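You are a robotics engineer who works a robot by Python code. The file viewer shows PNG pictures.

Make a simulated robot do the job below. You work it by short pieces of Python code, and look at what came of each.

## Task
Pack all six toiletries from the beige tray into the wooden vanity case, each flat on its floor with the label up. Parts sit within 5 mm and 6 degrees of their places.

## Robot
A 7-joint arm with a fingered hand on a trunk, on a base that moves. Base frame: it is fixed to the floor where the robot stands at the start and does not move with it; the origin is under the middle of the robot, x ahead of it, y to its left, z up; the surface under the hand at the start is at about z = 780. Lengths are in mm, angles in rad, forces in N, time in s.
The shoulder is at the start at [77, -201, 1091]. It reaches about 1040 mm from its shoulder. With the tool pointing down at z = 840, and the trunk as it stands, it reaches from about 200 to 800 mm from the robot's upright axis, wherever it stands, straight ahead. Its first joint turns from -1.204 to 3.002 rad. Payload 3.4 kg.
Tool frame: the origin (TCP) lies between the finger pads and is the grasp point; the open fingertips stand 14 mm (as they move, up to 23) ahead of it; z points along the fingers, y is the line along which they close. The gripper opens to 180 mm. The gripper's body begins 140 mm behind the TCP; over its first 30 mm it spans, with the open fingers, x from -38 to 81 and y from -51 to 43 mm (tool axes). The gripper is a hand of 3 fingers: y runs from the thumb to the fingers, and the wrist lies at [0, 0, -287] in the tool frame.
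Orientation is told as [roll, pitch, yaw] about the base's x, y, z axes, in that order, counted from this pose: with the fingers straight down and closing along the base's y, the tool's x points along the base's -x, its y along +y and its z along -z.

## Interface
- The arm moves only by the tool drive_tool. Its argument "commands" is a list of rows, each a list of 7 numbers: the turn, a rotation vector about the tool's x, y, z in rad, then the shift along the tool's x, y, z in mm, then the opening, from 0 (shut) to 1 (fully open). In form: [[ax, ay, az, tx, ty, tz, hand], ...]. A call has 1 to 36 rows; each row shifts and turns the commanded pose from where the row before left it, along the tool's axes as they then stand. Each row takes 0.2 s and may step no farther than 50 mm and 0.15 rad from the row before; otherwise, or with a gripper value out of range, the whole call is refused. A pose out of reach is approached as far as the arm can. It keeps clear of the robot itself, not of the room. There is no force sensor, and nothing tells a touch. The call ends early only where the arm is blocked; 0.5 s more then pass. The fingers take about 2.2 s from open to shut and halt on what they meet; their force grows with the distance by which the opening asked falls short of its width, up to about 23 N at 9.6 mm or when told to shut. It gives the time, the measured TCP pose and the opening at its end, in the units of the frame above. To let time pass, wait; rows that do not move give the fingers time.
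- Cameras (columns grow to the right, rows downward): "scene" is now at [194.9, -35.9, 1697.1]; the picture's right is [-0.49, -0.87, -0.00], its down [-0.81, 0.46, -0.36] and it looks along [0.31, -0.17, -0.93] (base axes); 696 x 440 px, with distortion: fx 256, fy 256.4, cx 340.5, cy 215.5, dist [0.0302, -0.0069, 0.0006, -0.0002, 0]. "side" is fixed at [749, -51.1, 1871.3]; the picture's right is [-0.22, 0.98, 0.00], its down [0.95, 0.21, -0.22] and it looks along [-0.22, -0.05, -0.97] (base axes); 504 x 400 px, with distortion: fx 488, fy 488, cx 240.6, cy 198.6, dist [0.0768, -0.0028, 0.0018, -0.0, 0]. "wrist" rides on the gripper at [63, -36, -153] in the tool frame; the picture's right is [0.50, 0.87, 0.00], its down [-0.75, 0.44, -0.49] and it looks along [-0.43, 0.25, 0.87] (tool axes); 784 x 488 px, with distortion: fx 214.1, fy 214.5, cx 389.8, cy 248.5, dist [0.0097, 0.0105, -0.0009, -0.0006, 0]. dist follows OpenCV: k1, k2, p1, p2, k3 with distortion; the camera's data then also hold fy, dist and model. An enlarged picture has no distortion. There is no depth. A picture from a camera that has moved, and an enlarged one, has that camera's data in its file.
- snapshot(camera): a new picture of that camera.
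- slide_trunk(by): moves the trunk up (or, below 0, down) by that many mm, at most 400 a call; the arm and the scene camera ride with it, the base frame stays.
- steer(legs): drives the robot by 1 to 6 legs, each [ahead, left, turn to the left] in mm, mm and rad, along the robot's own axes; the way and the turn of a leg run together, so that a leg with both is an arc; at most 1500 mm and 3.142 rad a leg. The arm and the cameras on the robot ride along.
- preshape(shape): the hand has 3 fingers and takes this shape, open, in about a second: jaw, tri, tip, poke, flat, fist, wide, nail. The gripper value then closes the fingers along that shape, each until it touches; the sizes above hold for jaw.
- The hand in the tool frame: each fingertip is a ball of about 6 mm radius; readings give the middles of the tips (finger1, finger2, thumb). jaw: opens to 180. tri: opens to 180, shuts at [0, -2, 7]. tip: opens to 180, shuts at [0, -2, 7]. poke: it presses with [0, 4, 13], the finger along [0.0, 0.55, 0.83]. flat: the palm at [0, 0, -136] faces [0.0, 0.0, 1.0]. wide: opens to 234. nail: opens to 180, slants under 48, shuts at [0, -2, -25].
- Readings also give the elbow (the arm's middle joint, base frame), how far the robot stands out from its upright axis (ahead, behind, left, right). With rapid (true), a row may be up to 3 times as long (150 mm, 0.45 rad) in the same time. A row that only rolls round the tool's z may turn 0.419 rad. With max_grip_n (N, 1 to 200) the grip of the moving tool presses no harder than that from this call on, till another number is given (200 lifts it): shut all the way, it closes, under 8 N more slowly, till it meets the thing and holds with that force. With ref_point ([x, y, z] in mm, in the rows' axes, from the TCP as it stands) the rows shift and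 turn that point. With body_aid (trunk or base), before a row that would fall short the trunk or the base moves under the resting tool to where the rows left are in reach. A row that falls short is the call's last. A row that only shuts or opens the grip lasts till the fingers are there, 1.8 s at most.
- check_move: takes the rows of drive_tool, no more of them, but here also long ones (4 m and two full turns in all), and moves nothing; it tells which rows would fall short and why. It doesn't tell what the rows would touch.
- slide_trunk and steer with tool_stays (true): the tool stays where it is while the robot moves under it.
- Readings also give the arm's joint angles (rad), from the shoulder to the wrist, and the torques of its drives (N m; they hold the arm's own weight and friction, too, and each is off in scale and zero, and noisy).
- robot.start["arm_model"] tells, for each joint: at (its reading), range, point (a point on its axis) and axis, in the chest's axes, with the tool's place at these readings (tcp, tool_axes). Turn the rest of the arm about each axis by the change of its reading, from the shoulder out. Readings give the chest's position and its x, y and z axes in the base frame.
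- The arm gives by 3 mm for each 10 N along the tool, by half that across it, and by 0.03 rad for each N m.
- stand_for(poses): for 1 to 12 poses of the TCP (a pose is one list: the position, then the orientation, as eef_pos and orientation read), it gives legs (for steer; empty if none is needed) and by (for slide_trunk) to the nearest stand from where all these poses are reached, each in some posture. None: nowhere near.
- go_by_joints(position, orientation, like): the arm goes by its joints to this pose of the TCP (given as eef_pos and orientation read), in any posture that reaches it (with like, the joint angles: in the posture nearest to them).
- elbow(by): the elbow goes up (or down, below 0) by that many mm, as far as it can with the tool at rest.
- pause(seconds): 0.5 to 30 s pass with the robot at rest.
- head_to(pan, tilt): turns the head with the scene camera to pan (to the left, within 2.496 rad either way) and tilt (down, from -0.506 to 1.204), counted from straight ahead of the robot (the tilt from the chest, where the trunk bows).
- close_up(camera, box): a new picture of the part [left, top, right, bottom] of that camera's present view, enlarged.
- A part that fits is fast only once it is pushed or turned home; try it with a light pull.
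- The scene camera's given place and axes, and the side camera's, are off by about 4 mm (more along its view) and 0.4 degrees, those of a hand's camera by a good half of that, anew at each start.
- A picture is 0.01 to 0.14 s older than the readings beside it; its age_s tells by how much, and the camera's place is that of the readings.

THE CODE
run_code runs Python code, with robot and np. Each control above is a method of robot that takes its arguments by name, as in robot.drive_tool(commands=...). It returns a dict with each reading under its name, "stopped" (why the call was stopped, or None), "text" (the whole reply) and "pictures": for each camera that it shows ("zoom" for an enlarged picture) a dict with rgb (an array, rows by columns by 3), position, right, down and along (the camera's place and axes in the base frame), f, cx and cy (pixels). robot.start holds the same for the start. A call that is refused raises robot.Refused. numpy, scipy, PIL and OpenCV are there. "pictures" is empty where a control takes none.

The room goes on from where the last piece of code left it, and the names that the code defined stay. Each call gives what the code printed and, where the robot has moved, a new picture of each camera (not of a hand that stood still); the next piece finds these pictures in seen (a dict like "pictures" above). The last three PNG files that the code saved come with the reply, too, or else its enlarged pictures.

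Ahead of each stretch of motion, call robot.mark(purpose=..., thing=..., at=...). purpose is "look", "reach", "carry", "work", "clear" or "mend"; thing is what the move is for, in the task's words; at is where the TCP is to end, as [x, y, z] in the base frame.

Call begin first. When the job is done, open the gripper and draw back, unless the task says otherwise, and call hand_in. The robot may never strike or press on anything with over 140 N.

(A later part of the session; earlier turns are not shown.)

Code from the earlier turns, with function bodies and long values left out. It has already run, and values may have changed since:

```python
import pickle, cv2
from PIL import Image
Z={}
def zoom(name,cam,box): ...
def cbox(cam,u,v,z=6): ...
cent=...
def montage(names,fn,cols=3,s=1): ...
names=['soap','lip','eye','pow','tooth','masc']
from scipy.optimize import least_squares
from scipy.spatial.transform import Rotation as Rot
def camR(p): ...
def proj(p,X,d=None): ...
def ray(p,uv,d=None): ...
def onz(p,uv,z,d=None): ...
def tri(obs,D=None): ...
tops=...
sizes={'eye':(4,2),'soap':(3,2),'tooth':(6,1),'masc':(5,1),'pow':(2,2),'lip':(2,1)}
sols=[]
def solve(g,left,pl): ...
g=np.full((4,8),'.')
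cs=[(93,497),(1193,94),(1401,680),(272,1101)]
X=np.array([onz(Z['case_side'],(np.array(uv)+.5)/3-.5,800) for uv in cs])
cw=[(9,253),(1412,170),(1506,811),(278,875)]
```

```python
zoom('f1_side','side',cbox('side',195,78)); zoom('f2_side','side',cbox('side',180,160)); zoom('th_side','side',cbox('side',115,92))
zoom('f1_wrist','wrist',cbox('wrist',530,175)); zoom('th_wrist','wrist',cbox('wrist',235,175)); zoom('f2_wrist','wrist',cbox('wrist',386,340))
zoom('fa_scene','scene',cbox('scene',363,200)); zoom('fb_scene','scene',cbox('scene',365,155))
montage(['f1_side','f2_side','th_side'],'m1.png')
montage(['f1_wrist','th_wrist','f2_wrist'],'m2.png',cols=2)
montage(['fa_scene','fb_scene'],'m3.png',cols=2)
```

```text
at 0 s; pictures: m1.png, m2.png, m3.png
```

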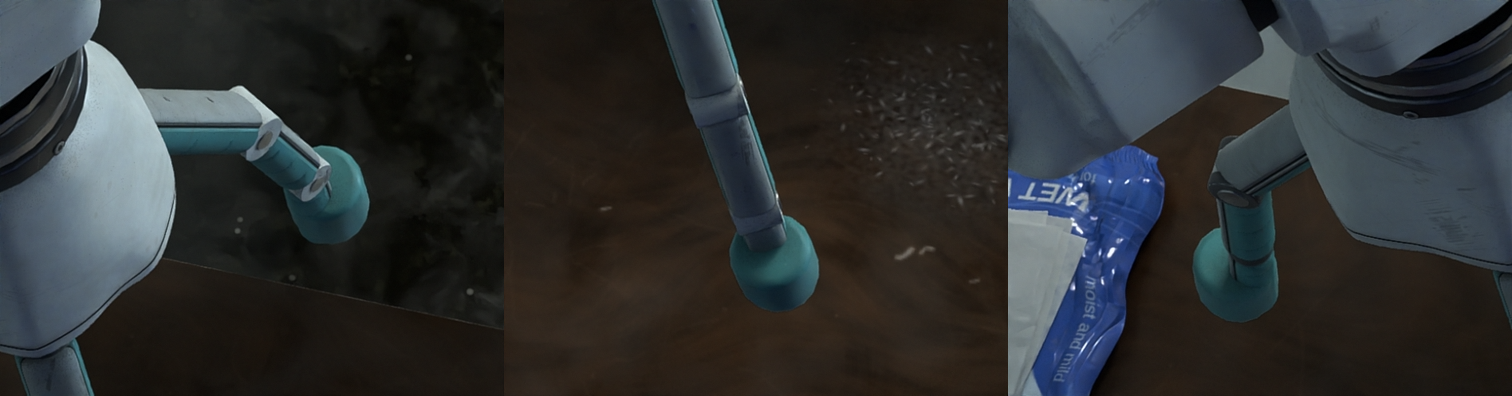

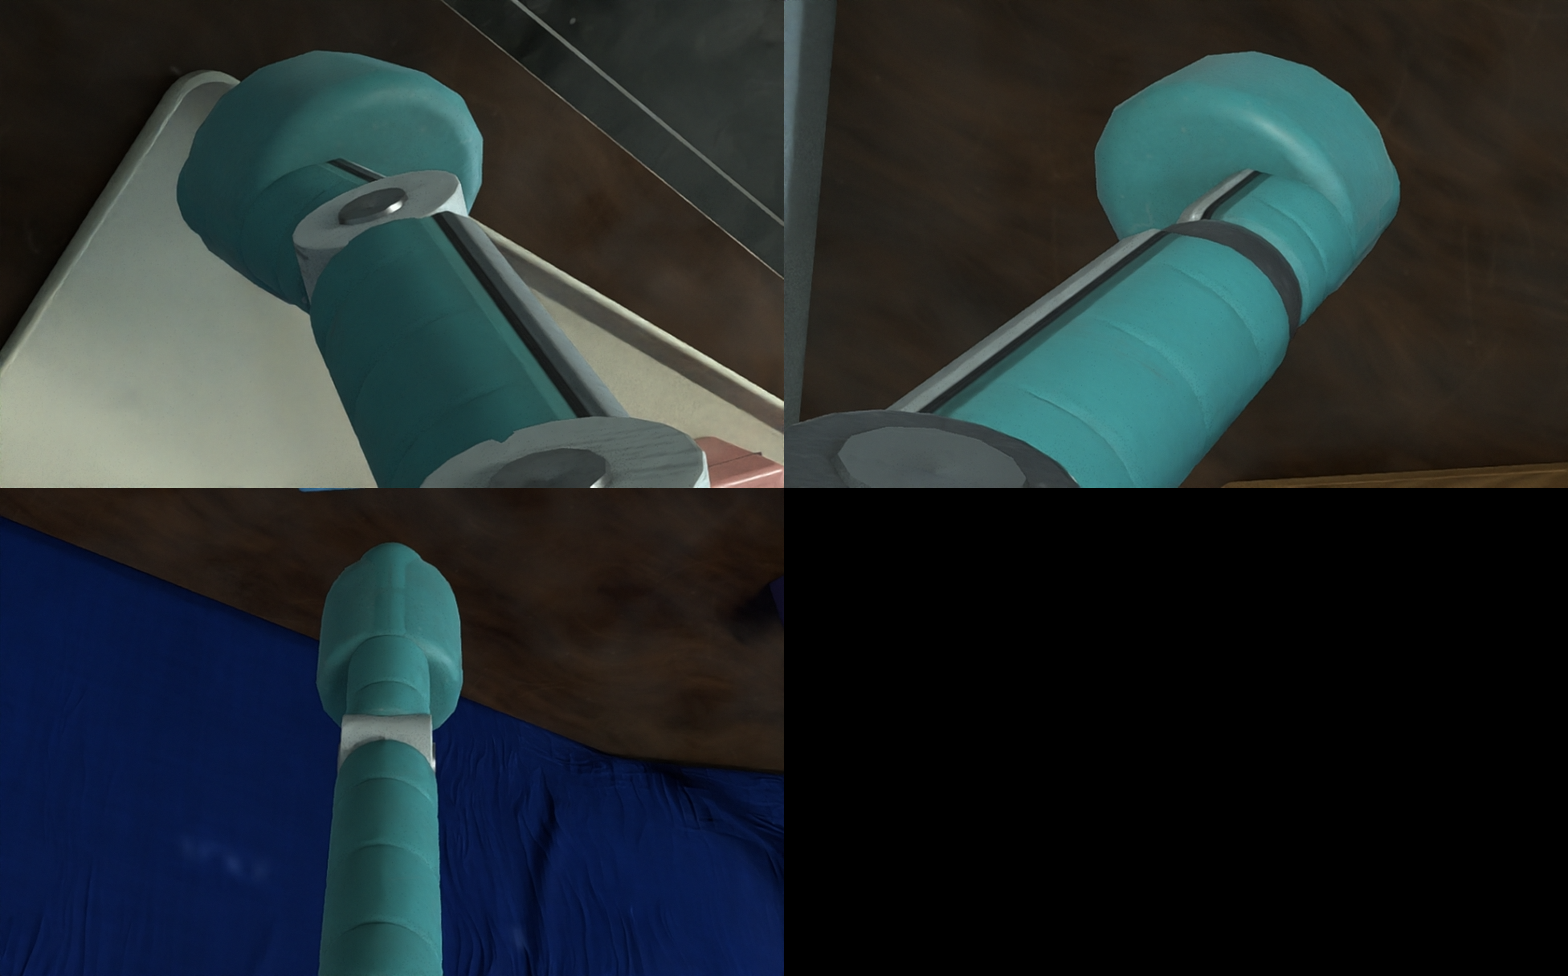

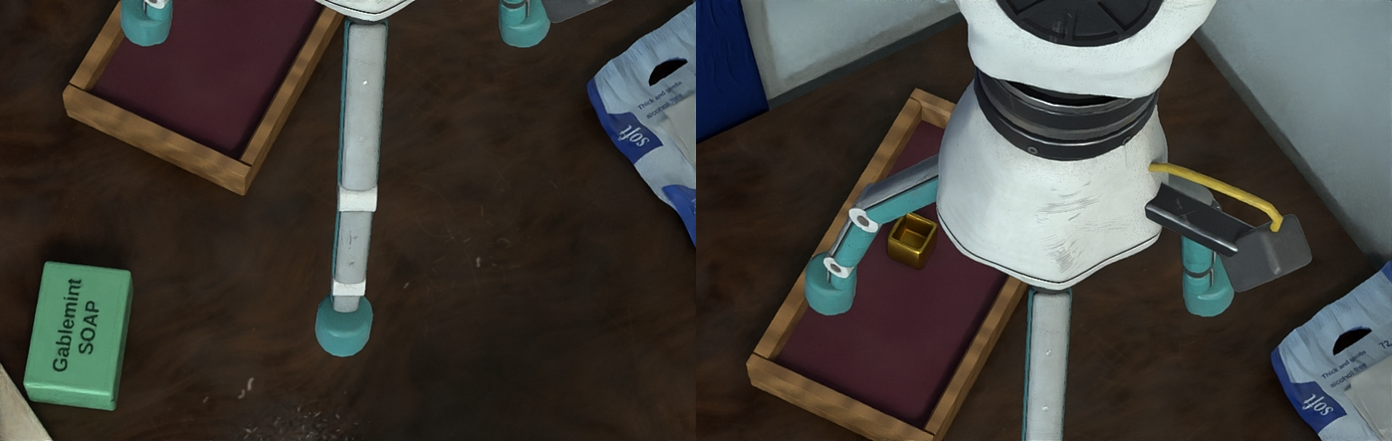

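```python
def ortho(p,c,yaw,z,w,h,s=4,d=None):
    # top view: image x along yaw direction, image y along -(left of it)
    xs=(np.arange(int(w*s))+.5)/s-w/2; ys=h/2-(np.arange(int(h*s))+.5)/s
    gx,gy=np.meshgrid(xs,ys); cs,sn=np.cos(yaw),np.sin(yaw)
    X=np.stack([c[0]+cs*gx-sn*gy,c[1]+sn*gx+cs*gy,np.full_like(gx,z)],-1).reshape(-1,3)
    uv=proj(p,X,d).reshape(gx.shape+(2,)).astype(np.float32)
    return cv2.remap(p['rgb'],uv[...,0],uv[...,1],cv2.INTER_CUBIC),X.reshape(gx.shape+(3,))
B0={}
for n in tops:
    X=np.array([onz(Z[f'{n}_side'],uv,812) for uv in tops[n]['side']])
    e=[X[i]-X[i-1] for i in range(4)]; k=int(np.argmax([np.linalg.norm(a) for a in e]))
    v=e[k]-e[(k+2)%4]
    B0[n]=(X.mean(0),np.arctan2(v[1],v[0]))
def hp(im,s=6):
    g=cv2.cvtColor(im,cv2.COLOR_RGB2GRAY).astype(np.float32)
    g=cv2.GaussianBlur(g,(0,0),1.2); return g-cv2.GaussianBlur(g,(0,0),s)
def subpix(R):
    _,mx,_,(x,y)=cv2.minMaxLoc(R); dx=dy=0
    if 0<x<R.shape[1]-1: dx=.5*(R[y,x-1]-R[y,x+1])/(R[y,x-1]-2*R[y,x]+R[y,x+1])
    if 0<y<R.shape[0]-1: dy=.5*(R[y-1,x]-R[y+1,x])/(R[y-1,x]-2*R[y,x]+R[y+1,x])
    return x+dx,y+dy,mx
tracks=[]
s=4
for n in tops:
    c,yaw=B0[n]; L,W=sizes[n][0]*28-3,sizes[n][1]*28-3
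    ref,XR=ortho(Z[n+'_side'],c,yaw,812,L+50,W+50); refh=hp(ref)
    k=max(1,int(L//40)); offs=(np.arange(k)-(k-1)/2)*(L*.8/k)
    for o in offs:
        tw,th=int(min(L*.8/k,L-14)*s/2),int((W-10)*s/2)
        cx,cy=int(ref.shape[1]/2+o*s),ref.shape[0]//2
        T=refh[cy-th:cy+th+1,cx-tw:cx+tw+1]
        tr=[(n+'_side',proj(Z[n+'_side'],XR[cy,cx])[0])]
        for cam in ['scene','wrist']:
            if f'{n}_{cam}' not in Z: continue
            im,XI=ortho(Z[f'{n}_{cam}'],c,yaw,812,L+50,W+50)
            x,y,mx=subpix(cv2.matchTemplate(hp(im),T,cv2.TM_CCOEFF_NORMED))
            Xp=XI[0,0]+(XI[0,1]-XI[0,0])*(x+tw)+(XI[1,0]-XI[0,0])*(y+th)
            print(n,o,cam,round(mx,2),(Xp-XR[cy,cx]).round(1))
            if mx>.6: tr.append((f'{n}_{cam}',proj(Z[f'{n}_{cam}'],Xp)[0]))
        tracks.append((n,tr))
Image.fromarray(np.vstack([ortho(robot.start['pictures'][c],(600,-120),np.pi/2,780,900,600,1.0)[0] for c in ['side','scene','wrist']])).save('a.png')
```

```text
lip 0.0 scene 0.96 [ 1.2 -0.7  0. ]
lip 0.0 wrist 0.97 [ 5.7 -7.5  0. ]
soap -16.2 scene 0.95 [-0.1 -0.8  0. ]
soap -16.2 wrist 0.97 [ 3.9 -9.7  0. ]
soap 16.2 scene 0.95 [-0.3 -0.9  0. ]
soap 16.2 wrist 0.98 [ 3.9 -9.7  0. ]
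eye -21.8 scene 0.97 [ 0.1 -0.7  0. ]
eye 21.8 scene 0.96 [-0.2 -0.7  0. ]
pow 0.0 scene 0.95 [0.2 0.4 0. ]
tooth -49.5 scene 0.96 [0.8 0.2 0. ]
tooth -49.5 wrist 0.98 [ 4.3 -9.8  0. ]
tooth -16.5 scene 0.96 [0.5 0.2 0. ]
tooth -16.5 wrist 0.99 [ 4.2 -9.8  0. ]
tooth 16.5 scene 0.97 [0.3 0.2 0. ]
tooth 16.5 wrist 0.98 [ 4.1 -9.8  0. ]
tooth 49.5 scene 0.96 [0.1 0.2 0. ]
tooth 49.5 wrist 0.98 [ 4.1 -9.8  0. ]
masc -36.53333333333334 scene 0.97 [-1.2  0.7  0. ]
masc -36.53333333333334 wrist 0.98 [  3.8 -10.3   0. ]
masc 0.0 scene 0.97 [-1.1  0.9  0. ]
masc 0.0 wrist 0.98 [  3.7 -10.3   0. ]
masc 36.53333333333334 scene 0.97 [-1.  1.  0.]
masc 36.53333333333334 wrist 0.97 [  3.7 -10.2   0. ]
at 0 s; pictures: a.png
```

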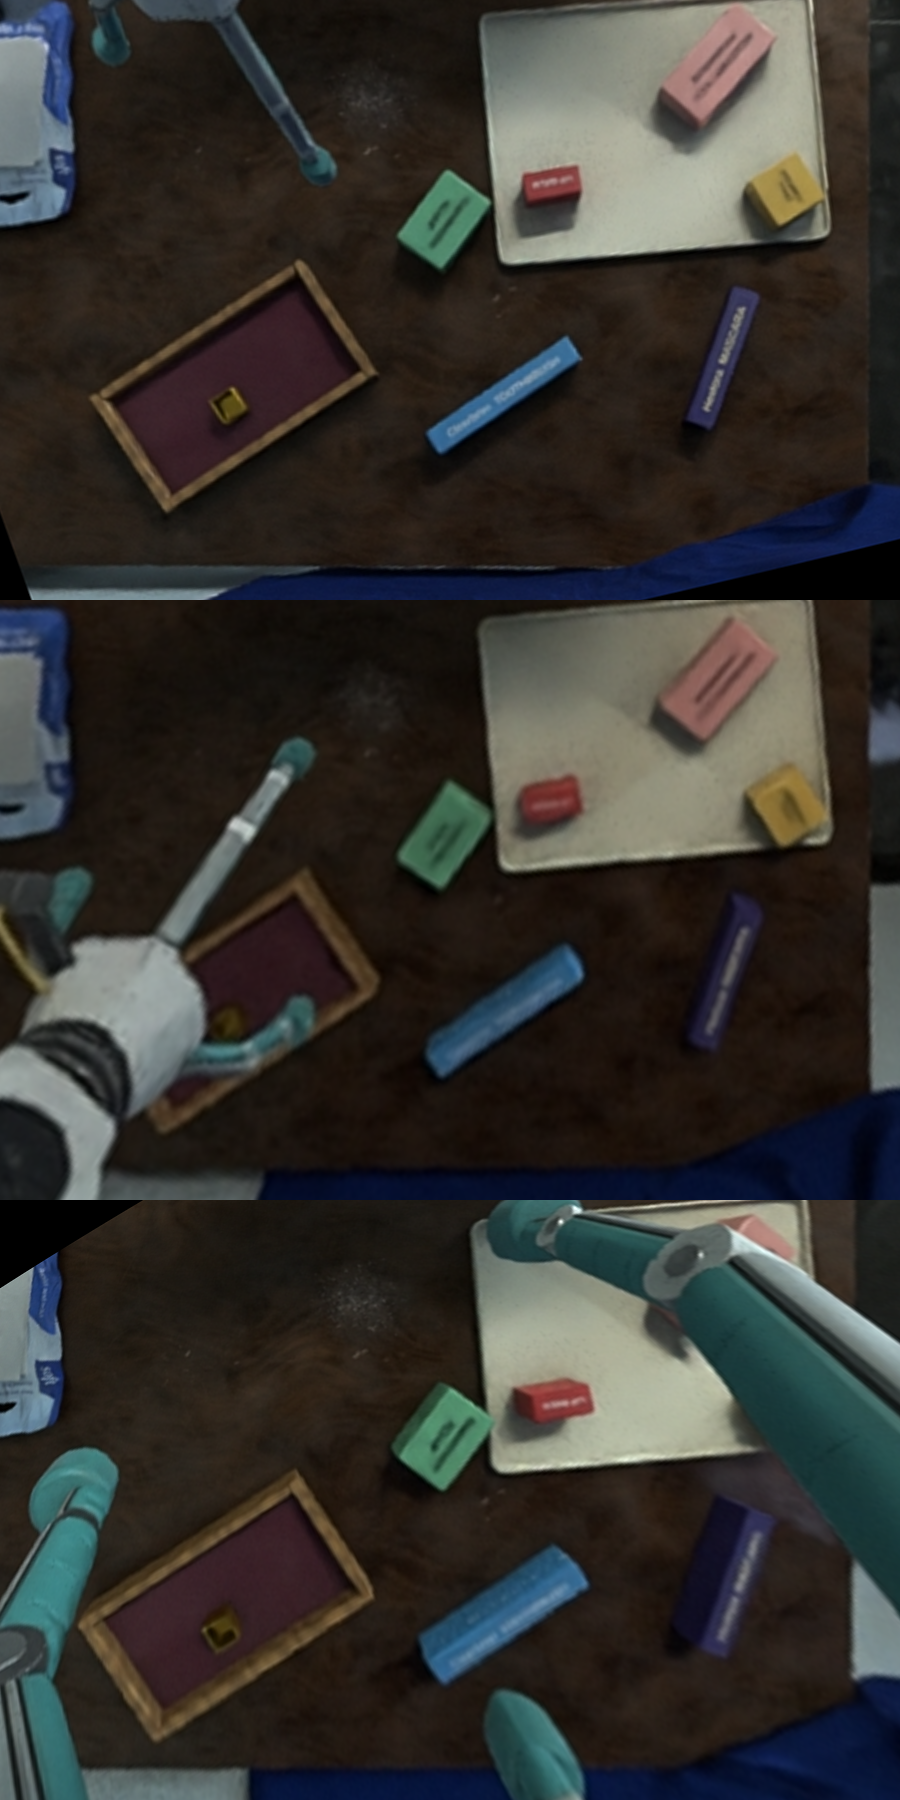

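```python
S0=robot.start['pictures']
def zat(name,cam,X,z=6,pics=None):
    p=(pics or CUR)[cam]
    u,v=proj(p,np.array(X,float))[0]
    W,H={'side':(504,400),'scene':(696,440),'wrist':(784,488)}[cam]
    w,h=W/z,H/z
    u=min(max(u,w/2),W-w/2); v=min(max(v,h/2),H-h/2)
    r=robot.close_up(camera=cam,box=[int(round(b)) for b in [u-w/2,v-h/2,u+w/2,v+h/2]])
    q=r['pictures']['zoom']; Z[name]=q; return q
CUR=S0
ttr=[]
for i,(x,y) in enumerate([(595,-70),(400,-205),(450,-205),(620,50),(780,20),(800,-150),(380,-400),(480,-430),(350,-130),(780,220),(560,-380)]):
    ims={}
    for cam in ['side','scene','wrist']:
        q=zat(f't{i}_{cam}',cam,(x,y,780)); ims[cam]=ortho(q,(x,y),0,780,100,100,3)
    ref,XR=ims['side']; c=150; t=70
    T=hp(ref,10)[c-t:c+t+1,c-t:c+t+1]
    tr=[(f't{i}_side',proj(Z[f't{i}_side'],XR[c,c])[0])]
    for cam in ['scene','wrist']:
        im,XI=ims[cam]
        a,b,mx=subpix(cv2.matchTemplate(hp(im,10),T,cv2.TM_CCOEFF_NORMED))
        Xp=XI[0,0]+(XI[0,1]-XI[0,0])*(a+t)+(XI[1,0]-XI[0,0])*(b+t)
        print(i,cam,round(mx,2),(Xp-XR[c,c]).round(1))
        if mx>.5: tr.append((f't{i}_{cam}',proj(Z[f't{i}_{cam}'],Xp)[0]))
    if len(tr)>1: ttr.append(('table',tr))
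Image.fromarray(np.zeros((4,4,3),np.uint8)).save('a.png')
```

```text
0 scene 0.74 [-1.3 -0.6  0. ]
0 wrist 0.76 [  2.8 -11.1   0. ]
1 scene 0.96 [-1.2 -2.1  0. ]
1 wrist 0.97 [  3.1 -10.5   0. ]
2 scene 0.98 [-1.4 -1.8  0. ]
2 wrist 0.98 [  2.8 -10.6   0. ]
3 scene 0.83 [-2.   0.1  0. ]
3 wrist 0.83 [  2.5 -11.7   0. ]
4 scene 0.81 [-1.5  1.   0. ]
4 wrist 0.75 [  2.1 -11.5   0. ]
5 scene 0.76 [0.1 0.3 0. ]
5 wrist 0.85 [  2.4 -11.    0. ]
6 scene 0.77 [-0.8 -3.5  0. ]
6 wrist 0.86 [  2.6 -10.9   0. ]
7 scene 0.85 [ 0.2 -3.3  0. ]
7 wrist 0.87 [  2.9 -11.2   0. ]
8 scene 0.66 [-2.3 -2.2  0. ]
8 wrist 0.72 [  3.  -10.8   0. ]
9 scene 0.89 [-2.7  1.4  0. ]
9 wrist 0.82 [  1.6 -12.8   0. ]
10 scene 0.15 [-12.5 -24.2   0. ]
10 wrist 0.87 [  2.8 -11.1   0. ]
at 0 s; pictures: none, as the robot has not moved
```

```python
def cv_(a,s): return (np.array(a,float)+.5)/s-.5
ctr=[]
csn=[None,None,(172,298),None]
for i,(a,b) in enumerate(zip(cs,cw)):
    tr=[('case_side',cv_(a,3)),('case_wrist',cv_(b,2))]
    ctr.append(('rim',tr))
alltr=tracks+ttr+ctr
groups=sorted({g for g,_ in alltr}); cams=['side','scene','wrist']
def unpack(x):
    D={c:x[6*i:6*i+6]*np.array([1,1,1,1e-3,1e-3,1e-3]) for i,c in enumerate(cams)}
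    zs=dict(zip(groups,x[18:18+len(groups)])); P=x[18+len(groups):].reshape(-1,2); return D,zs,P
def res(x):
    D,zs,P=unpack(x); r=[]
    for (g,tr),p in zip(alltr,P):
        for n,uv in tr:
            r+=list((proj(Z[n],[p[0],p[1],zs[g]],D[n.split('_')[-1]])[0]-uv)/(1.0 if g=='rim' else .4))
    for c,k in zip(cams,[1,1,.6]):
        r+=list(D[c][:3]/np.array([2.5,2.5,5])/k)+list(D[c][3:]/(0.005*k))
    return np.array(r)
x0=np.r_[np.zeros(18),[780 if g=='table' else 810 for g in groups],np.ravel([onz(Z[tr[0][0]],tr[0][1],780 if g=='table' else 810)[:2] for g,tr in alltr])]
o=least_squares(res,x0,loss='soft_l1'); D,zs,Pp=unpack(o.x)
print({k:(v[:3].round(1),np.degrees(v[3:]).round(2)) for k,v in D.items()}); print({k:round(v,1) for k,v in zs.items()}); print(np.abs(o.fun[:-18]).mean(),np.abs(o.fun[:-18]).max(),o.fun[-18:].round(1))
X=np.c_[Pp[-4:],np.full(4,zs['rim'])]; print(X,[round(float(np.linalg.norm(X[i]-X[i-1])),1) for i in range(4)])
def toolR(o): return Rot.from_euler('xyz',o).as_matrix()@np.diag([-1,1,-1.])
st=robot.start; Rt=toolR(st['orientation']); pt=np.array(st['eef_pos'])
print(Rt.T@(S0['wrist']['position']-pt), camR(S0['wrist'])@Rt)
tips=np.array(st['fingertips'])@Rt.T+pt
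def draw(p,pts,d=None,r=None,col=(255,0,0),im=None,s=1):
    if im is None: im=cv2.resize(p['rgb'],None,fx=s,fy=s,interpolation=cv2.INTER_CUBIC)
    for X in np.atleast_2d(pts):
        uv=(proj(p,X,d)[0]+.5)*s-.5
        cv2.circle(im,tuple(np.round(uv*16).astype(int)),32,col,-1,cv2.LINE_AA,4)
        if r:
            v=X-p['position']; v/=np.linalg.norm(v); a=np.cross(v,[1,0,0.1]); a/=np.linalg.norm(a); b=np.cross(v,a)
            t=np.linspace(0,2*np.pi,40); C=X+r*(np.outer(np.cos(t),a)+np.outer(np.sin(t),b))
            cv2.polylines(im,[np.round(((proj(p,C,d)+.5)*s-.5)*16).astype(np.int32)],True,col,1,cv2.LINE_AA,4)
    return im
Image.fromarray(np.hstack([draw(Z[n],tips,D['side'],6) for n in ['f1_side','f2_side','th_side']])).save('a.png')
Image.fromarray(np.hstack([draw(Z[n],tips,D['scene'],6) for n in ['fa_scene','fb_scene']])).save('b.png')
Image.fromarray(np.hstack([draw(Z[n],tips,D['wrist'],6)[:,150:650] for n in ['f1_wrist','f2_wrist','th_wrist']])).save('c.png')
```

```text
{'side': (array([-1.1,  0.9, -4.9]), array([0.07, 0.2 , 0.03])), 'scene': (array([ 1.8, -3. ,  2.6]), array([-0.  ,  0.  , -0.26])), 'wrist': (array([ 3.2, -0.3,  0.7]), array([ 0.12, -0.18,  0.01]))}
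{'eye': np.float64(813.7), 'lip': np.float64(813.7), 'masc': np.float64(810.1), 'pow': np.float64(813.8), 'rim': np.float64(805.9), 'soap': np.float64(809.9), 'table': np.float64(775.6), 'tooth': np.float64(810.2)}
0.20161357345969044 0.952886929327093 [-0.5  0.4 -1.   0.2  0.7  0.1  0.7 -1.2  0.5 -0.   0.  -0.9  2.1 -0.2
  0.2  0.7 -1.1  0.1]
[[ 704.33988974 -474.43069705  805.89362394]
 [ 567.85951974 -268.18425206  805.89362394]
 [ 679.87748679 -194.3761521   805.89362394]
 [ 816.11591581 -401.07983595  805.89362394]] [133.7, 247.3, 134.1, 247.6]
[  63.65421492  -38.74867086 -151.34854287] [[ 0.49925504  0.86645448  0.00101947]
 [-0.75374108  0.43488876 -0.49269275]
 [-0.42733919  0.24521092  0.87020274]]
at 0 s; pictures: a.png, b.png, c.png
```

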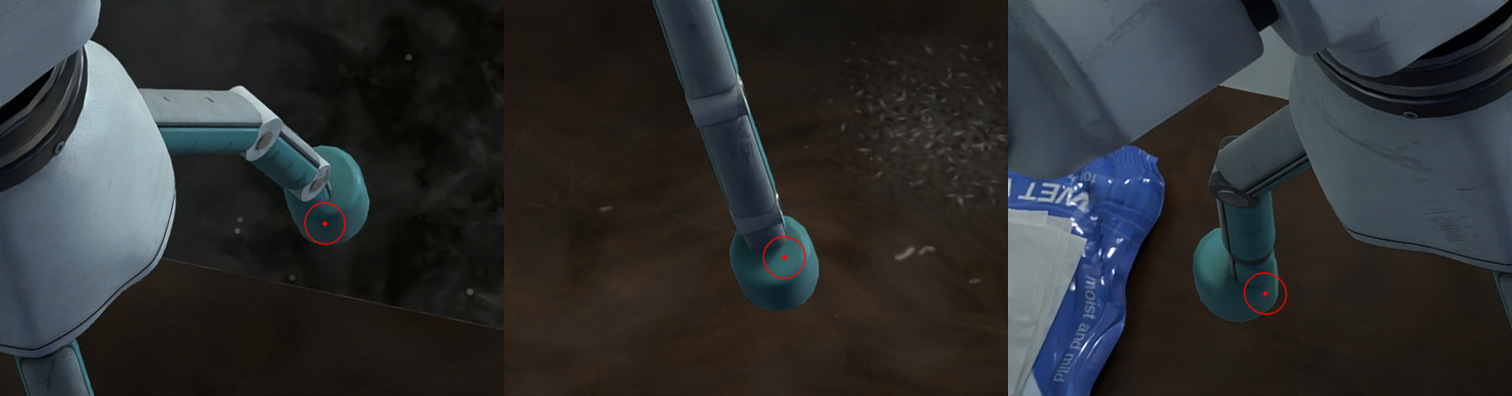

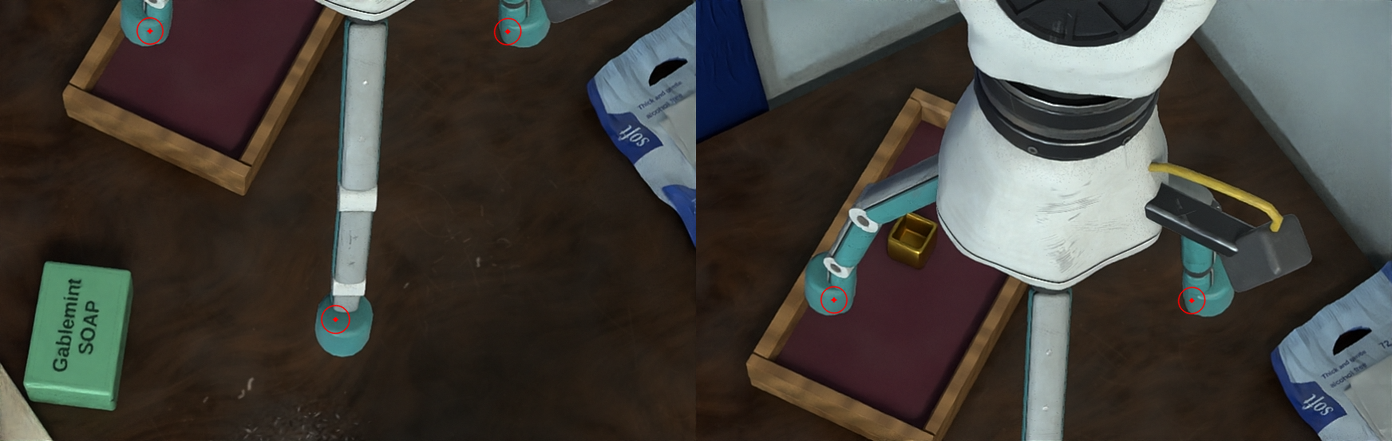

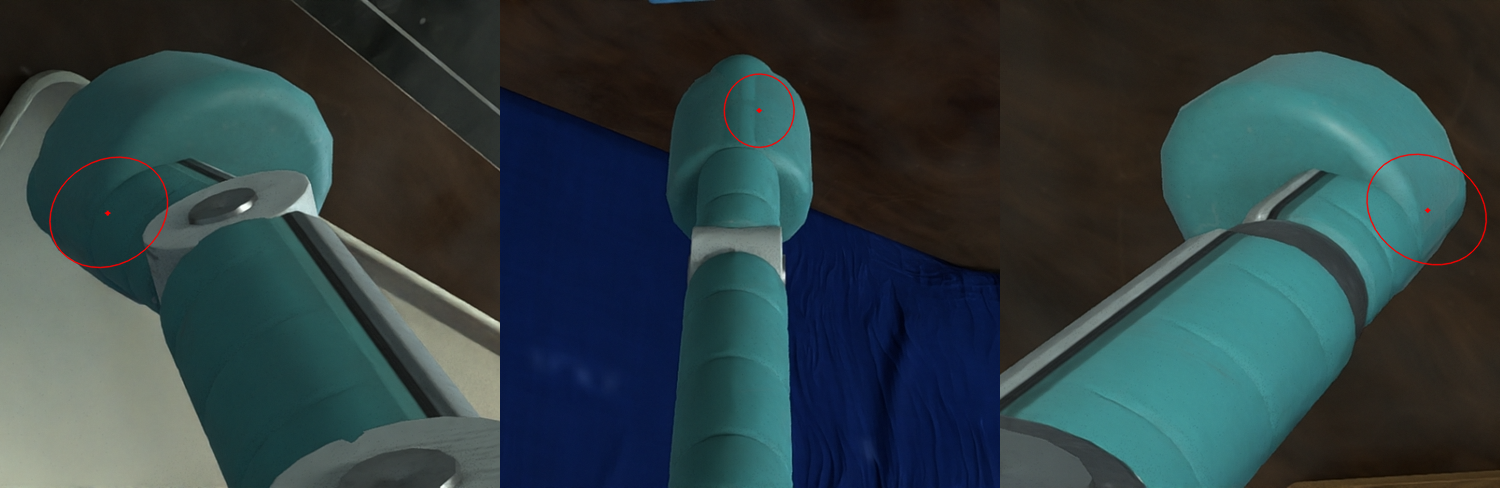

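```python
capobs=[(0,'f1_side',(327.5,194)),(1,'f2_side',(270.5,262.5)),(2,'th_side',(228,274.5)),
(0,'fa_scene',(344,325.5)),(1,'fb_scene',(135,284.5)),(2,'fb_scene',(512,285.5)),
(0,'f1_wrist',(330,160)),(2,'th_wrist',(463.5,160)),(1,'f2_wrist',(390,155))]
er=np.array([[np.cos(a),np.sin(a),0] for a in np.radians([30,150,270])])
def res2(x):
    r=list(res(x[:-2])); D,_,_=unpack(x[:-2])
    for i,n,uv in capobs:
        X=pt+Rt@(er[i]*x[-2]+[0,0,x[-1]]); cam=n.split('_')[-1]
        r+=list((proj(Z[n],X,D[cam])[0]-uv)/np.array({'side':(1.5,1.5),'scene':(1.2,1.2),'wrist':(2,8)}[cam]))
    return np.array(r)
o=least_squares(res2,np.r_[o.x[:len(x0)],100,0],loss='soft_l1'); D,zs,Pp=unpack(o.x[:-2])
print({k:(v[:3].round(1),np.degrees(v[3:]).round(2)) for k,v in D.items()}); print({k:round(v,1) for k,v in zs.items()}); print(o.x[-2:],o.fun[-36:].round(1))
X=np.c_[Pp[-4:],np.full(4,zs['rim'])]; print(X,[round(float(np.linalg.norm(X[i]-X[i-1])),1) for i in range(4)])
CC=X.mean(0); e=(X[1]-X[0]+X[2]-X[3]); CY=np.arctan2(e[1],e[0]); print(CC,np.degrees(CY))
for uv in [(410,255),(470,340),(540,438)]: print('wall foot',onz(S0['scene'],uv,0,D['scene']).round())
for uv in [(462,216),(392,120),(318,135),(188,213),(240,349)]: print('table',onz(S0['scene'],uv,zs['table'],D['scene']).round())
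def grid(im,w,h,s,step=28,org=(0,0)):
    im=im.copy()
    for k in range(-4,5):
        x=int((w/2+k*step)*s); cv2.line(im,(x,0),(x,im.shape[0]),(0,255,0),1)
    for k in range(-2,3):
        y=int((h/2+k*step)*s); cv2.line(im,(0,y),(im.shape[1],y),(0,255,0),1)
    return im
def gam(im,g=.6): return (255*(im/255.)**g).astype(np.uint8)
Image.fromarray(np.vstack([grid(gam(ortho(Z[n],CC,CY,zs['rim'],270,150,5,D[n.split('_')[-1]])[0]),270,150,5) for n in ['case_side','case_wrist']])).save('a.png')
```

```text
{'side': (array([ 1.1,  2.1, -3.3]), array([0.11, 0.16, 0.09])), 'scene': (array([-0.6, -2.7,  4.4]), array([ 0.05,  0.07, -0.21])), 'wrist': (array([5.5, 1.1, 3.8]), array([ 0.14, -0.21,  0.06]))}
{'eye': np.float64(812.3), 'lip': np.float64(812.2), 'masc': np.float64(808.6), 'pow': np.float64(812.5), 'rim': np.float64(804.3), 'soap': np.float64(808.4), 'table': np.float64(774.0), 'tooth': np.float64(808.7)}
[101.42944538   1.17637069] [ 0.4  0.8 -0.7  0.4  0.5  0.3 -0.2 -1.1  0.9  0.2  0.3 -0.7  3.7  0.8
  1.3  0.8 -1.2  0.3 -0.1 -0.4  0.6  0.3 -2.7 -1.1 -0.1 -0.7 -0.7 -0.1
  2.7  0.3 -0.4  1.5  0.5  1.   0.8  0. ]
[[ 705.59970818 -470.46704804  804.32702123]
 [ 569.03646477 -264.53339995  804.32702123]
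 [ 680.91257355 -190.69082549  804.32702123]
 [ 817.24933397 -397.10349237  804.32702123]] [133.6, 247.1, 134.0, 247.4]
[ 693.19952012 -330.69869146  804.32702123] 123.49748117309089
wall foot [ 292. -612.    0.]
wall foot [-295. -626.    0.]
wall foot [-822. -641.    0.]
table [ 276. -608.  774.]
table [ 788. -630.  774.]
table [ 881. -306.  774.]
table [805. 297. 774.]
table [270. 295. 774.]
at 0 s; pictures: a.png
```

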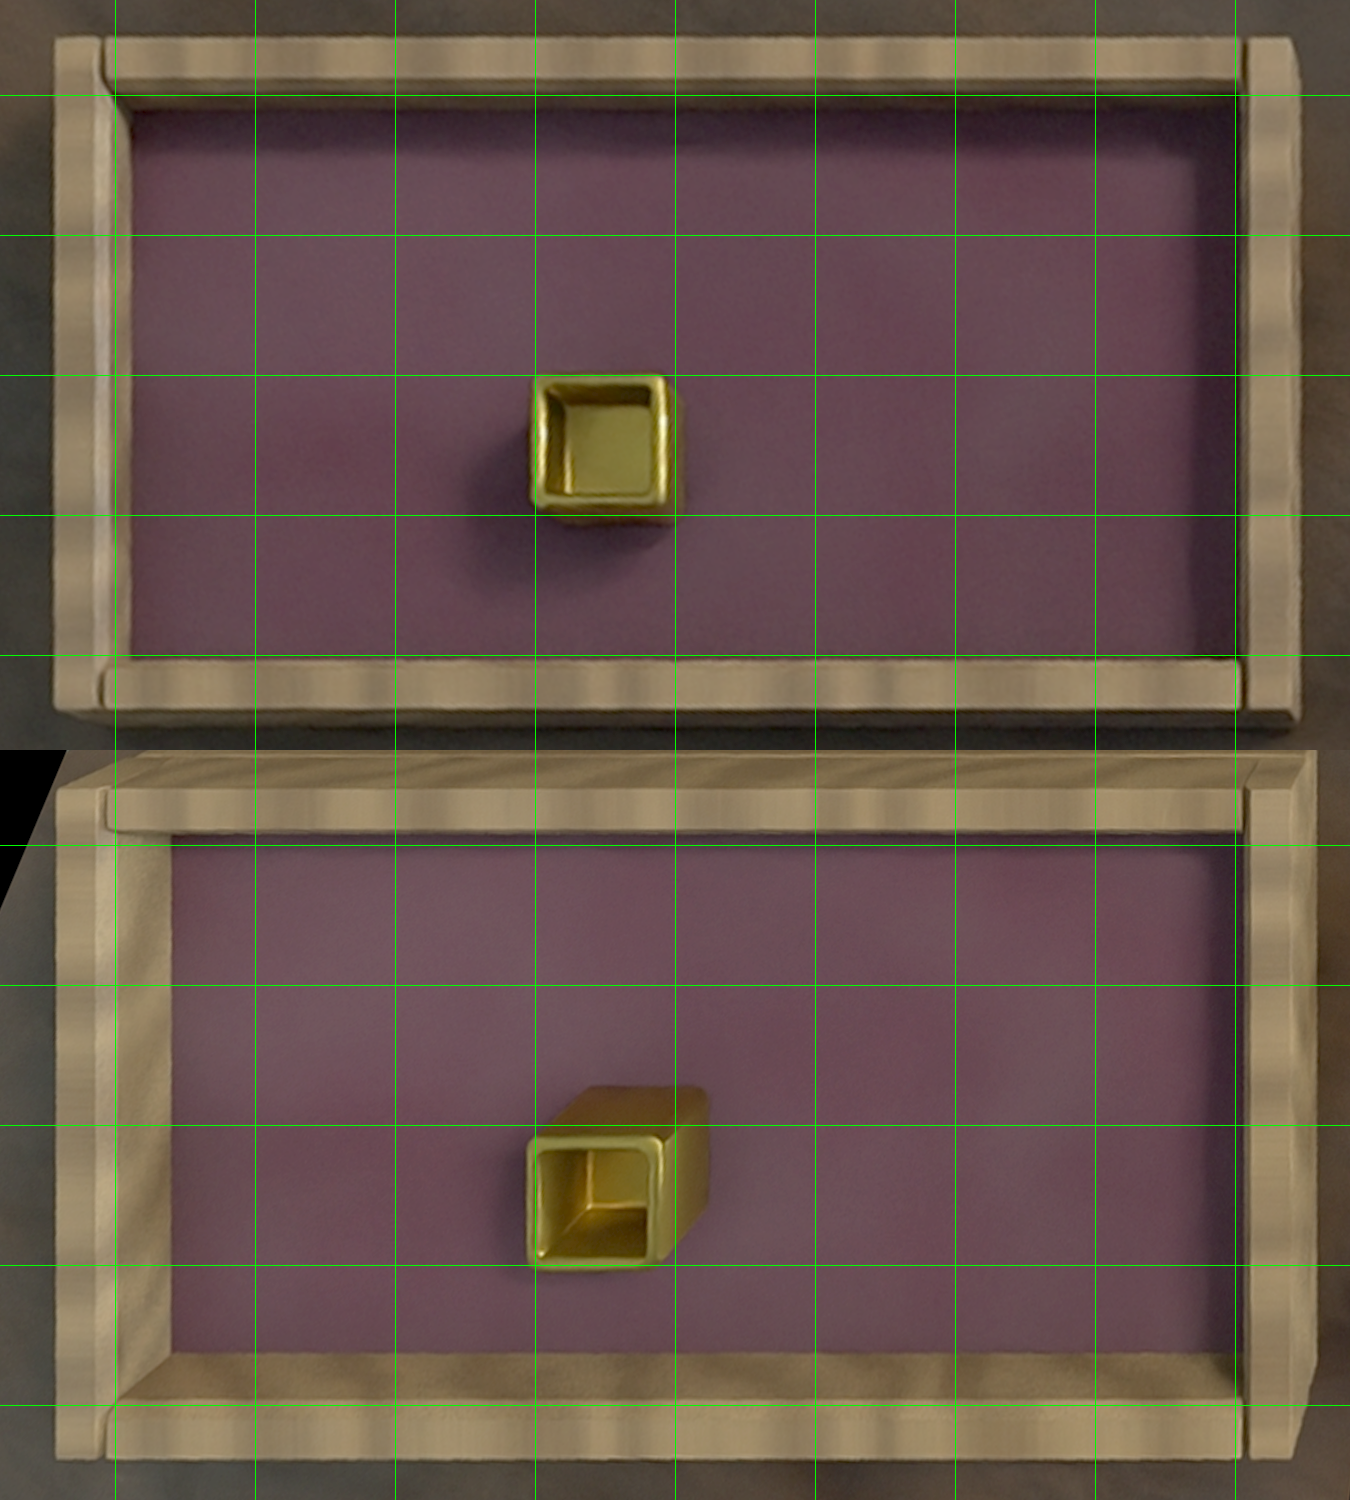

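```python
B={}
for n in tops:
    X=np.array([onz(Z[f'{n}_side'],uv,zs[n],D['side']) for uv in tops[n]['side']])
    B[n]=[X.mean(0),B0[n][1]]
def ruler(im,w,h,s,L,W):
    im=im.copy()
    for sx in(-1,1):
        x=(w/2+sx*L/2)*s-.5
        for y0 in range(0,im.shape[0],40): cv2.line(im,(int(round(x)),y0),(int(round(x)),y0+12),(255,0,255),1)
        y=(h/2+sx*W/2)*s-.5
        for x0_ in range(0,im.shape[1],40): cv2.line(im,(x0_,int(round(y))),(x0_+12,int(round(y))),(255,0,255),1)
    return im
def stack(ims,ax=0):
    if ax==0:
        w=max(i.shape[1] for i in ims); return np.vstack([np.pad(i,((0,4),(0,w-i.shape[1]),(0,0))) for i in ims])
    h=max(i.shape[0] for i in ims); return np.hstack([np.pad(i,((0,h-i.shape[0]),(0,4),(0,0))) for i in ims])
def bview(n,cam,s=8):
    L,W=sizes[n][0]*28.3-2,sizes[n][1]*28.3-2
    return ruler(gam(ortho(Z[f'{n}_{cam}'],B[n][0],B[n][1],zs[n],L+14,W+14,s,D[cam])[0],.75),L+14,W+14,s,L,W)
Image.fromarray(stack([bview(n,c) for n in ['tooth','masc'] for c in ['side','wrist']])).save('a.png')
Image.fromarray(stack([stack([bview('soap',c,7) for c in ['side','wrist']],1),stack([bview('lip',c,7) for c in ['side','wrist','scene']],1)])).save('b.png')
Image.fromarray(stack([stack([bview('eye',c,7),bview('pow',c,7)],1) for c in ['side','scene']])).save('c.png')
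print(B)
```

```text
{'lip': [array([496.10714316, -18.33049817, 812.20024948]), np.float64(-1.399551120621156)], 'soap': [array([ 532.37377469, -123.48818935,  808.44309149]), np.float64(2.5046228609514944)], 'eye': [array([379.31253245, 143.28595912, 812.29003617]), np.float64(2.431961999704809)], 'pow': [array([501.44231117, 209.90567329, 812.53244255]), np.float64(0.5736198585678546)], 'tooth': [array([702.23267178, -65.6026369 , 808.66063077]), np.float64(2.166046421404752)], 'masc': [array([665.02405019, 149.67883498, 808.59575923]), np.float64(-0.3412545028762189)]}
at 0 s; pictures: a.png, b.png, c.png
```

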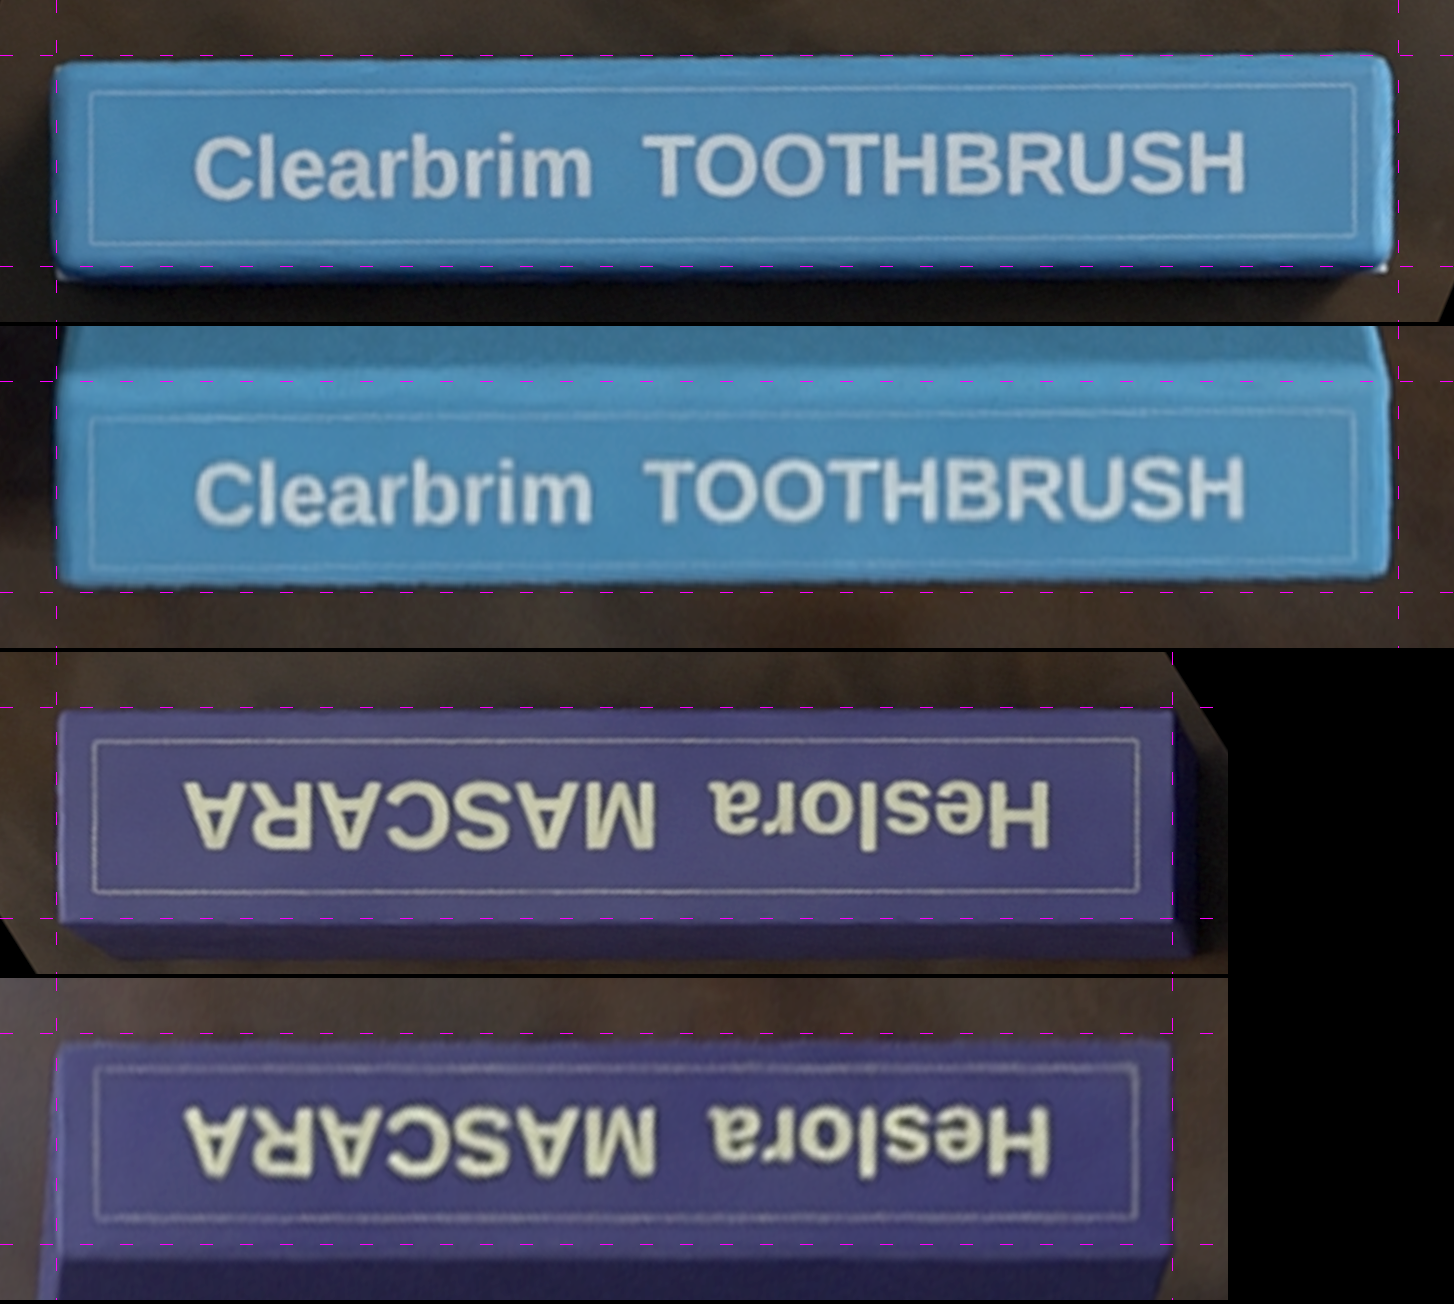

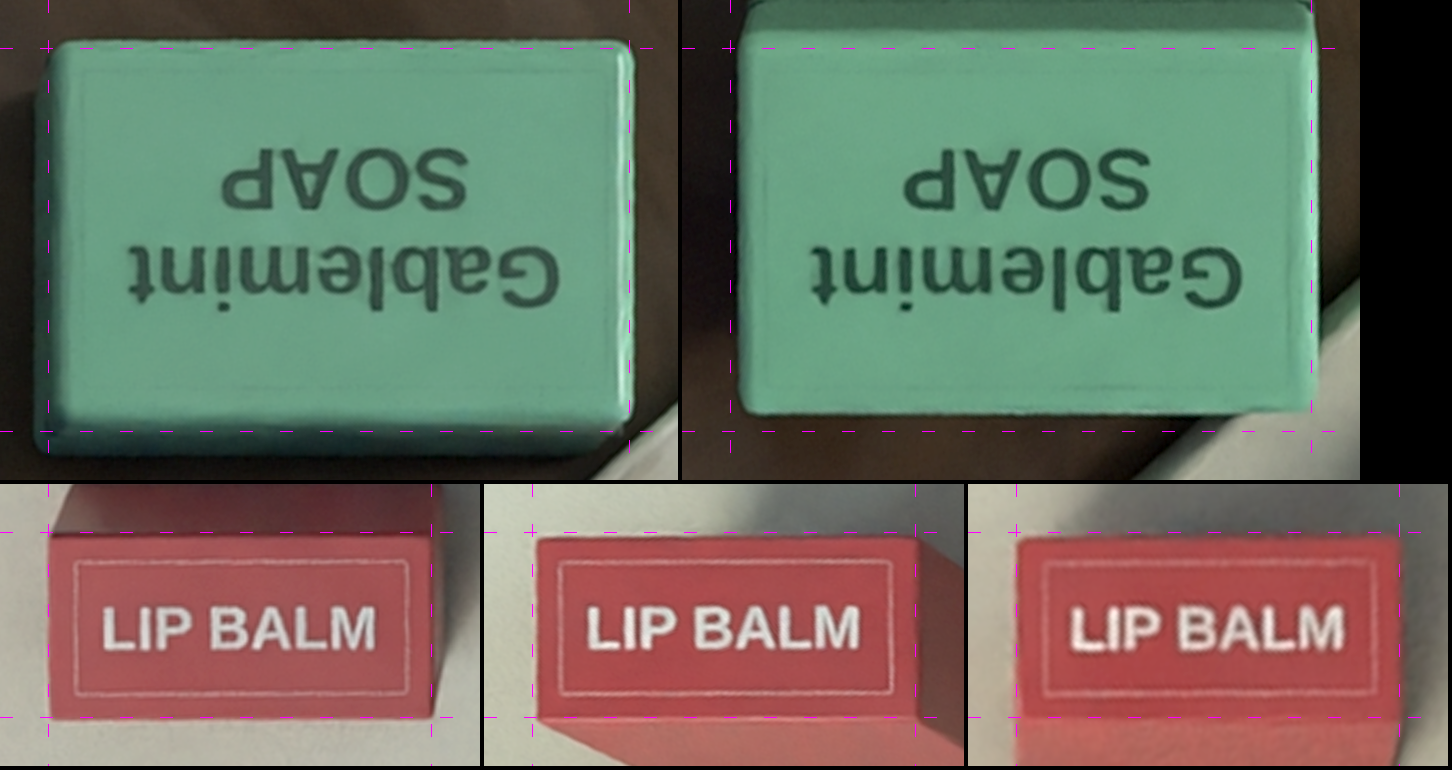

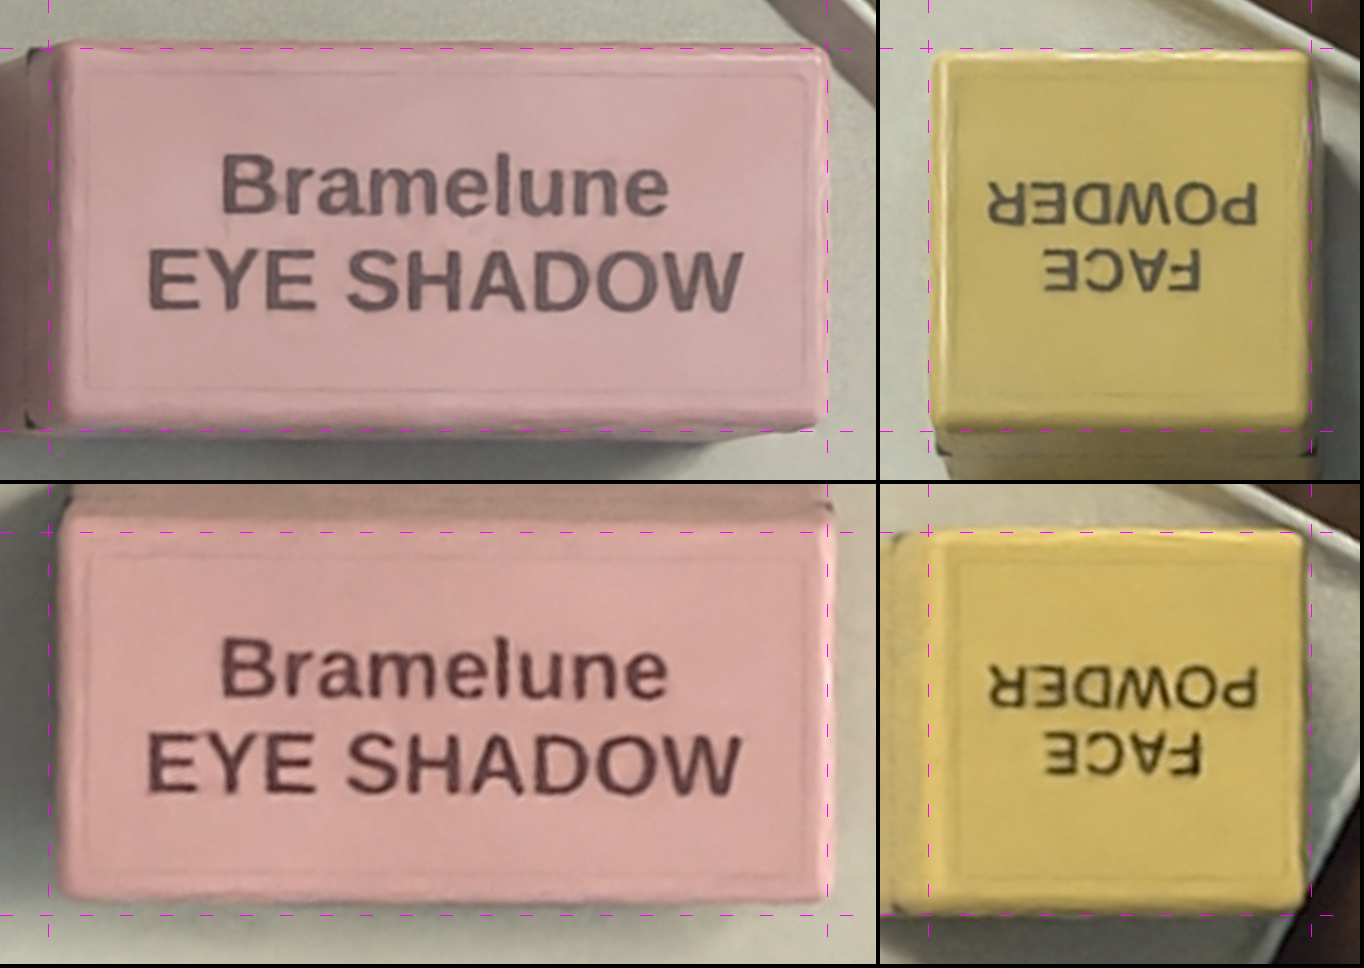

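```python
PIT=28.3; HB=34.4
dims={n:(sizes[n][0]*PIT-2.1,sizes[n][1]*PIT-2.1) for n in sizes}
def Rz(a): return Rot.from_euler('z',a).as_matrix()
fix={'tooth':(-3.7/8,-3.6/8,.34),'masc':(3/8,-3.1/8,.1),'soap':(5.6/7,10.6/7,0),'lip':(2.4/7,-2.4/7,0),'eye':(8.8/7,8.9/7,-.42),'pow':(2.4/7,3.6/7,-.2)}
BP={n:(B[n][0]+Rz(B[n][1])@np.array([fix[n][0],fix[n][1],0]),B[n][1]+np.radians(fix[n][2])) for n in B}
U=np.array([np.cos(CY),np.sin(CY),0]); V=np.array([np.sin(CY),-np.cos(CY),0])
ZR=zs['rim']; ZF=ZR-18.7
slot={n:((c+w/2-4)*PIT,(r+h/2-2)*PIT) for n,(c,r,w,h) in sols[0][1].items()}
def cpt(u,v,z): return np.array([CC[0],CC[1],z])+U*u+V*v
print({n:(BP[n][0].round(1),round(np.degrees(BP[n][1]),1)) for n in BP}); print({n:(np.round(slot[n],1),cpt(*slot[n],ZF+HB).round(1)) for n in slot})
def TR(psi): return Rz(psi)@np.diag([-1,1,-1.])
cmd={'p':np.array(st['eef_pos'],float),'R':toolR(st['orientation']),'g':1.0}
def torows(poses,c=None):
    c=c or cmd; p,R=c['p'].copy(),c['R'].copy(); rows=[]
    for q,Q,g in poses:
        rows.append([*Rot.from_matrix(R.T@Q).as_rotvec(),*(R.T@(q-p)),float(np.clip(g,0,1))]); p,R=np.array(q,float),Q
    return [[float(a) for a in r] for r in rows]
rad=np.radians
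def chk(seq):
    poses=[(np.array(p,float),TR(rad(a)),.4) for p,a in seq]
    return robot.check_move(commands=torows(poses))['text']
print(chk([((702,-66,900),124),((702,-66,812),124),((702,-66,880),124),(cpt(*slot['tooth'],880),123.5),(cpt(*slot['tooth'],822),123.5),(cpt(*slot['tooth'],880),123.5),((665,150,880),160),((665,150,812),160),((665,150,880),160),(cpt(*slot['masc'],880),123.5),(cpt(*slot['masc'],822),123.5)]))
print(chk([((379,143,900),139),((379,143,815),139),((379,143,880),139),(cpt(*slot['eye'],880),123.5),((532,-123,812),143),(cpt(*slot['soap'],880),123.5),(cpt(*slot['soap'],822),123.5),((501,210,880),123),((501,210,815),123),(cpt(*slot['pow'],822),123.5)]))
print(chk([((702,-66,900),64),((702,-66,812),64),(cpt(*slot['tooth'],822),63.5),((665,150,812),100),(cpt(*slot['masc'],822),63.5),((379,143,815),79),(cpt(*slot['soap'],822),33.5),((501,210,815),33),(cpt(*slot['pow'],822),33.5)]))
Image.fromarray(np.hstack([draw(Z[n],tips,D['wrist'],6)[:,150:650] for n in ['f1_wrist','f2_wrist','th_wrist']])).save('c.png')
```

```text
{'lip': (array([495.8, -18.7, 812.2]), np.float64(-80.2)), 'soap': (array([ 530.8, -124.2,  808.4]), np.float64(143.5)), 'eye': (array([377.5, 143.1, 812.3]), np.float64(138.9)), 'pow': (array([501.5, 210.5, 812.5]), np.float64(32.7)), 'tooth': (array([702.9, -65.7, 808.7]), np.float64(124.4)), 'masc': (array([665.2, 149.2, 808.6]), np.float64(-19.5))}
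{'pow': (array([-84.9, -28.3]), array([ 716.5, -417.1,  820. ])), 'tooth': (array([ 28.3, -42.4]), array([ 642.2, -330.5,  820. ])), 'lip': (array([-28.3, -14.2]), array([ 697. , -362.1,  820. ])), 'eye': (array([56.6,  0. ]), array([ 662. , -283.5,  820. ])), 'soap': (array([-70.8,  28.3]), array([ 755.8, -374.1,  820. ])), 'masc': (array([42.4, 42.4]), array([ 705.2, -271.9,  820. ]))}
every row is in reach
fingertips at the last pose, as now bent (base frame): [[712.0, -368.0, 817.0], [620.0, -229.0, 816.0], [786.0, -219.0, 817.0]]
every row is in reach
fingertips at the last pose, as now bent (base frame): [[723.0, -513.0, 817.0], [631.0, -375.0, 817.0], [797.0, -364.0, 817.0]]
Traceback (most recent call last):
  File "code12", line 24, in <module>
    print(chk([((702,-66,900),64),((702,-66,812),64),(cpt(*slot['tooth'],822),63.5),((665,150,812),100),(cpt(*slot['masc'],822),63.5),((379,143,815),79),(cpt(*slot['soap'],822),33.5),((501,210,815),33),(cpt(*slot['pow'],822),33.5)]))
          ~~~^^^^^^^^^^^^^^^^^^^^^^^^^^^^^^^^^^^^^^^^^^^^^^^^^^^^^^^^^^^^^^^^^^^^^^^^^^^^^^^^^^^^^^^^^^^^^^^^^^^^^^^^^^^^^^^^^^^^^^^^^^^^^^^^^^^^^^^^^^^^^^^^^^^^^^^^^^^^^^^^^^^^^^^^^^^^^^^^^^^^^^^^^^^^^^^^^^^^^^^^^^^^^^^^^^^^^^^^^^^
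  File "code12", line 21, in chk
    return robot.check_move(commands=torows(poses))['text']
           ~~~~~~~~~~~~~~~~^^^^^^^^^^^^^^^^^^^^^^^^
Refused: row 9 goes too far
at 0 s; pictures: scene, wrist, side
```

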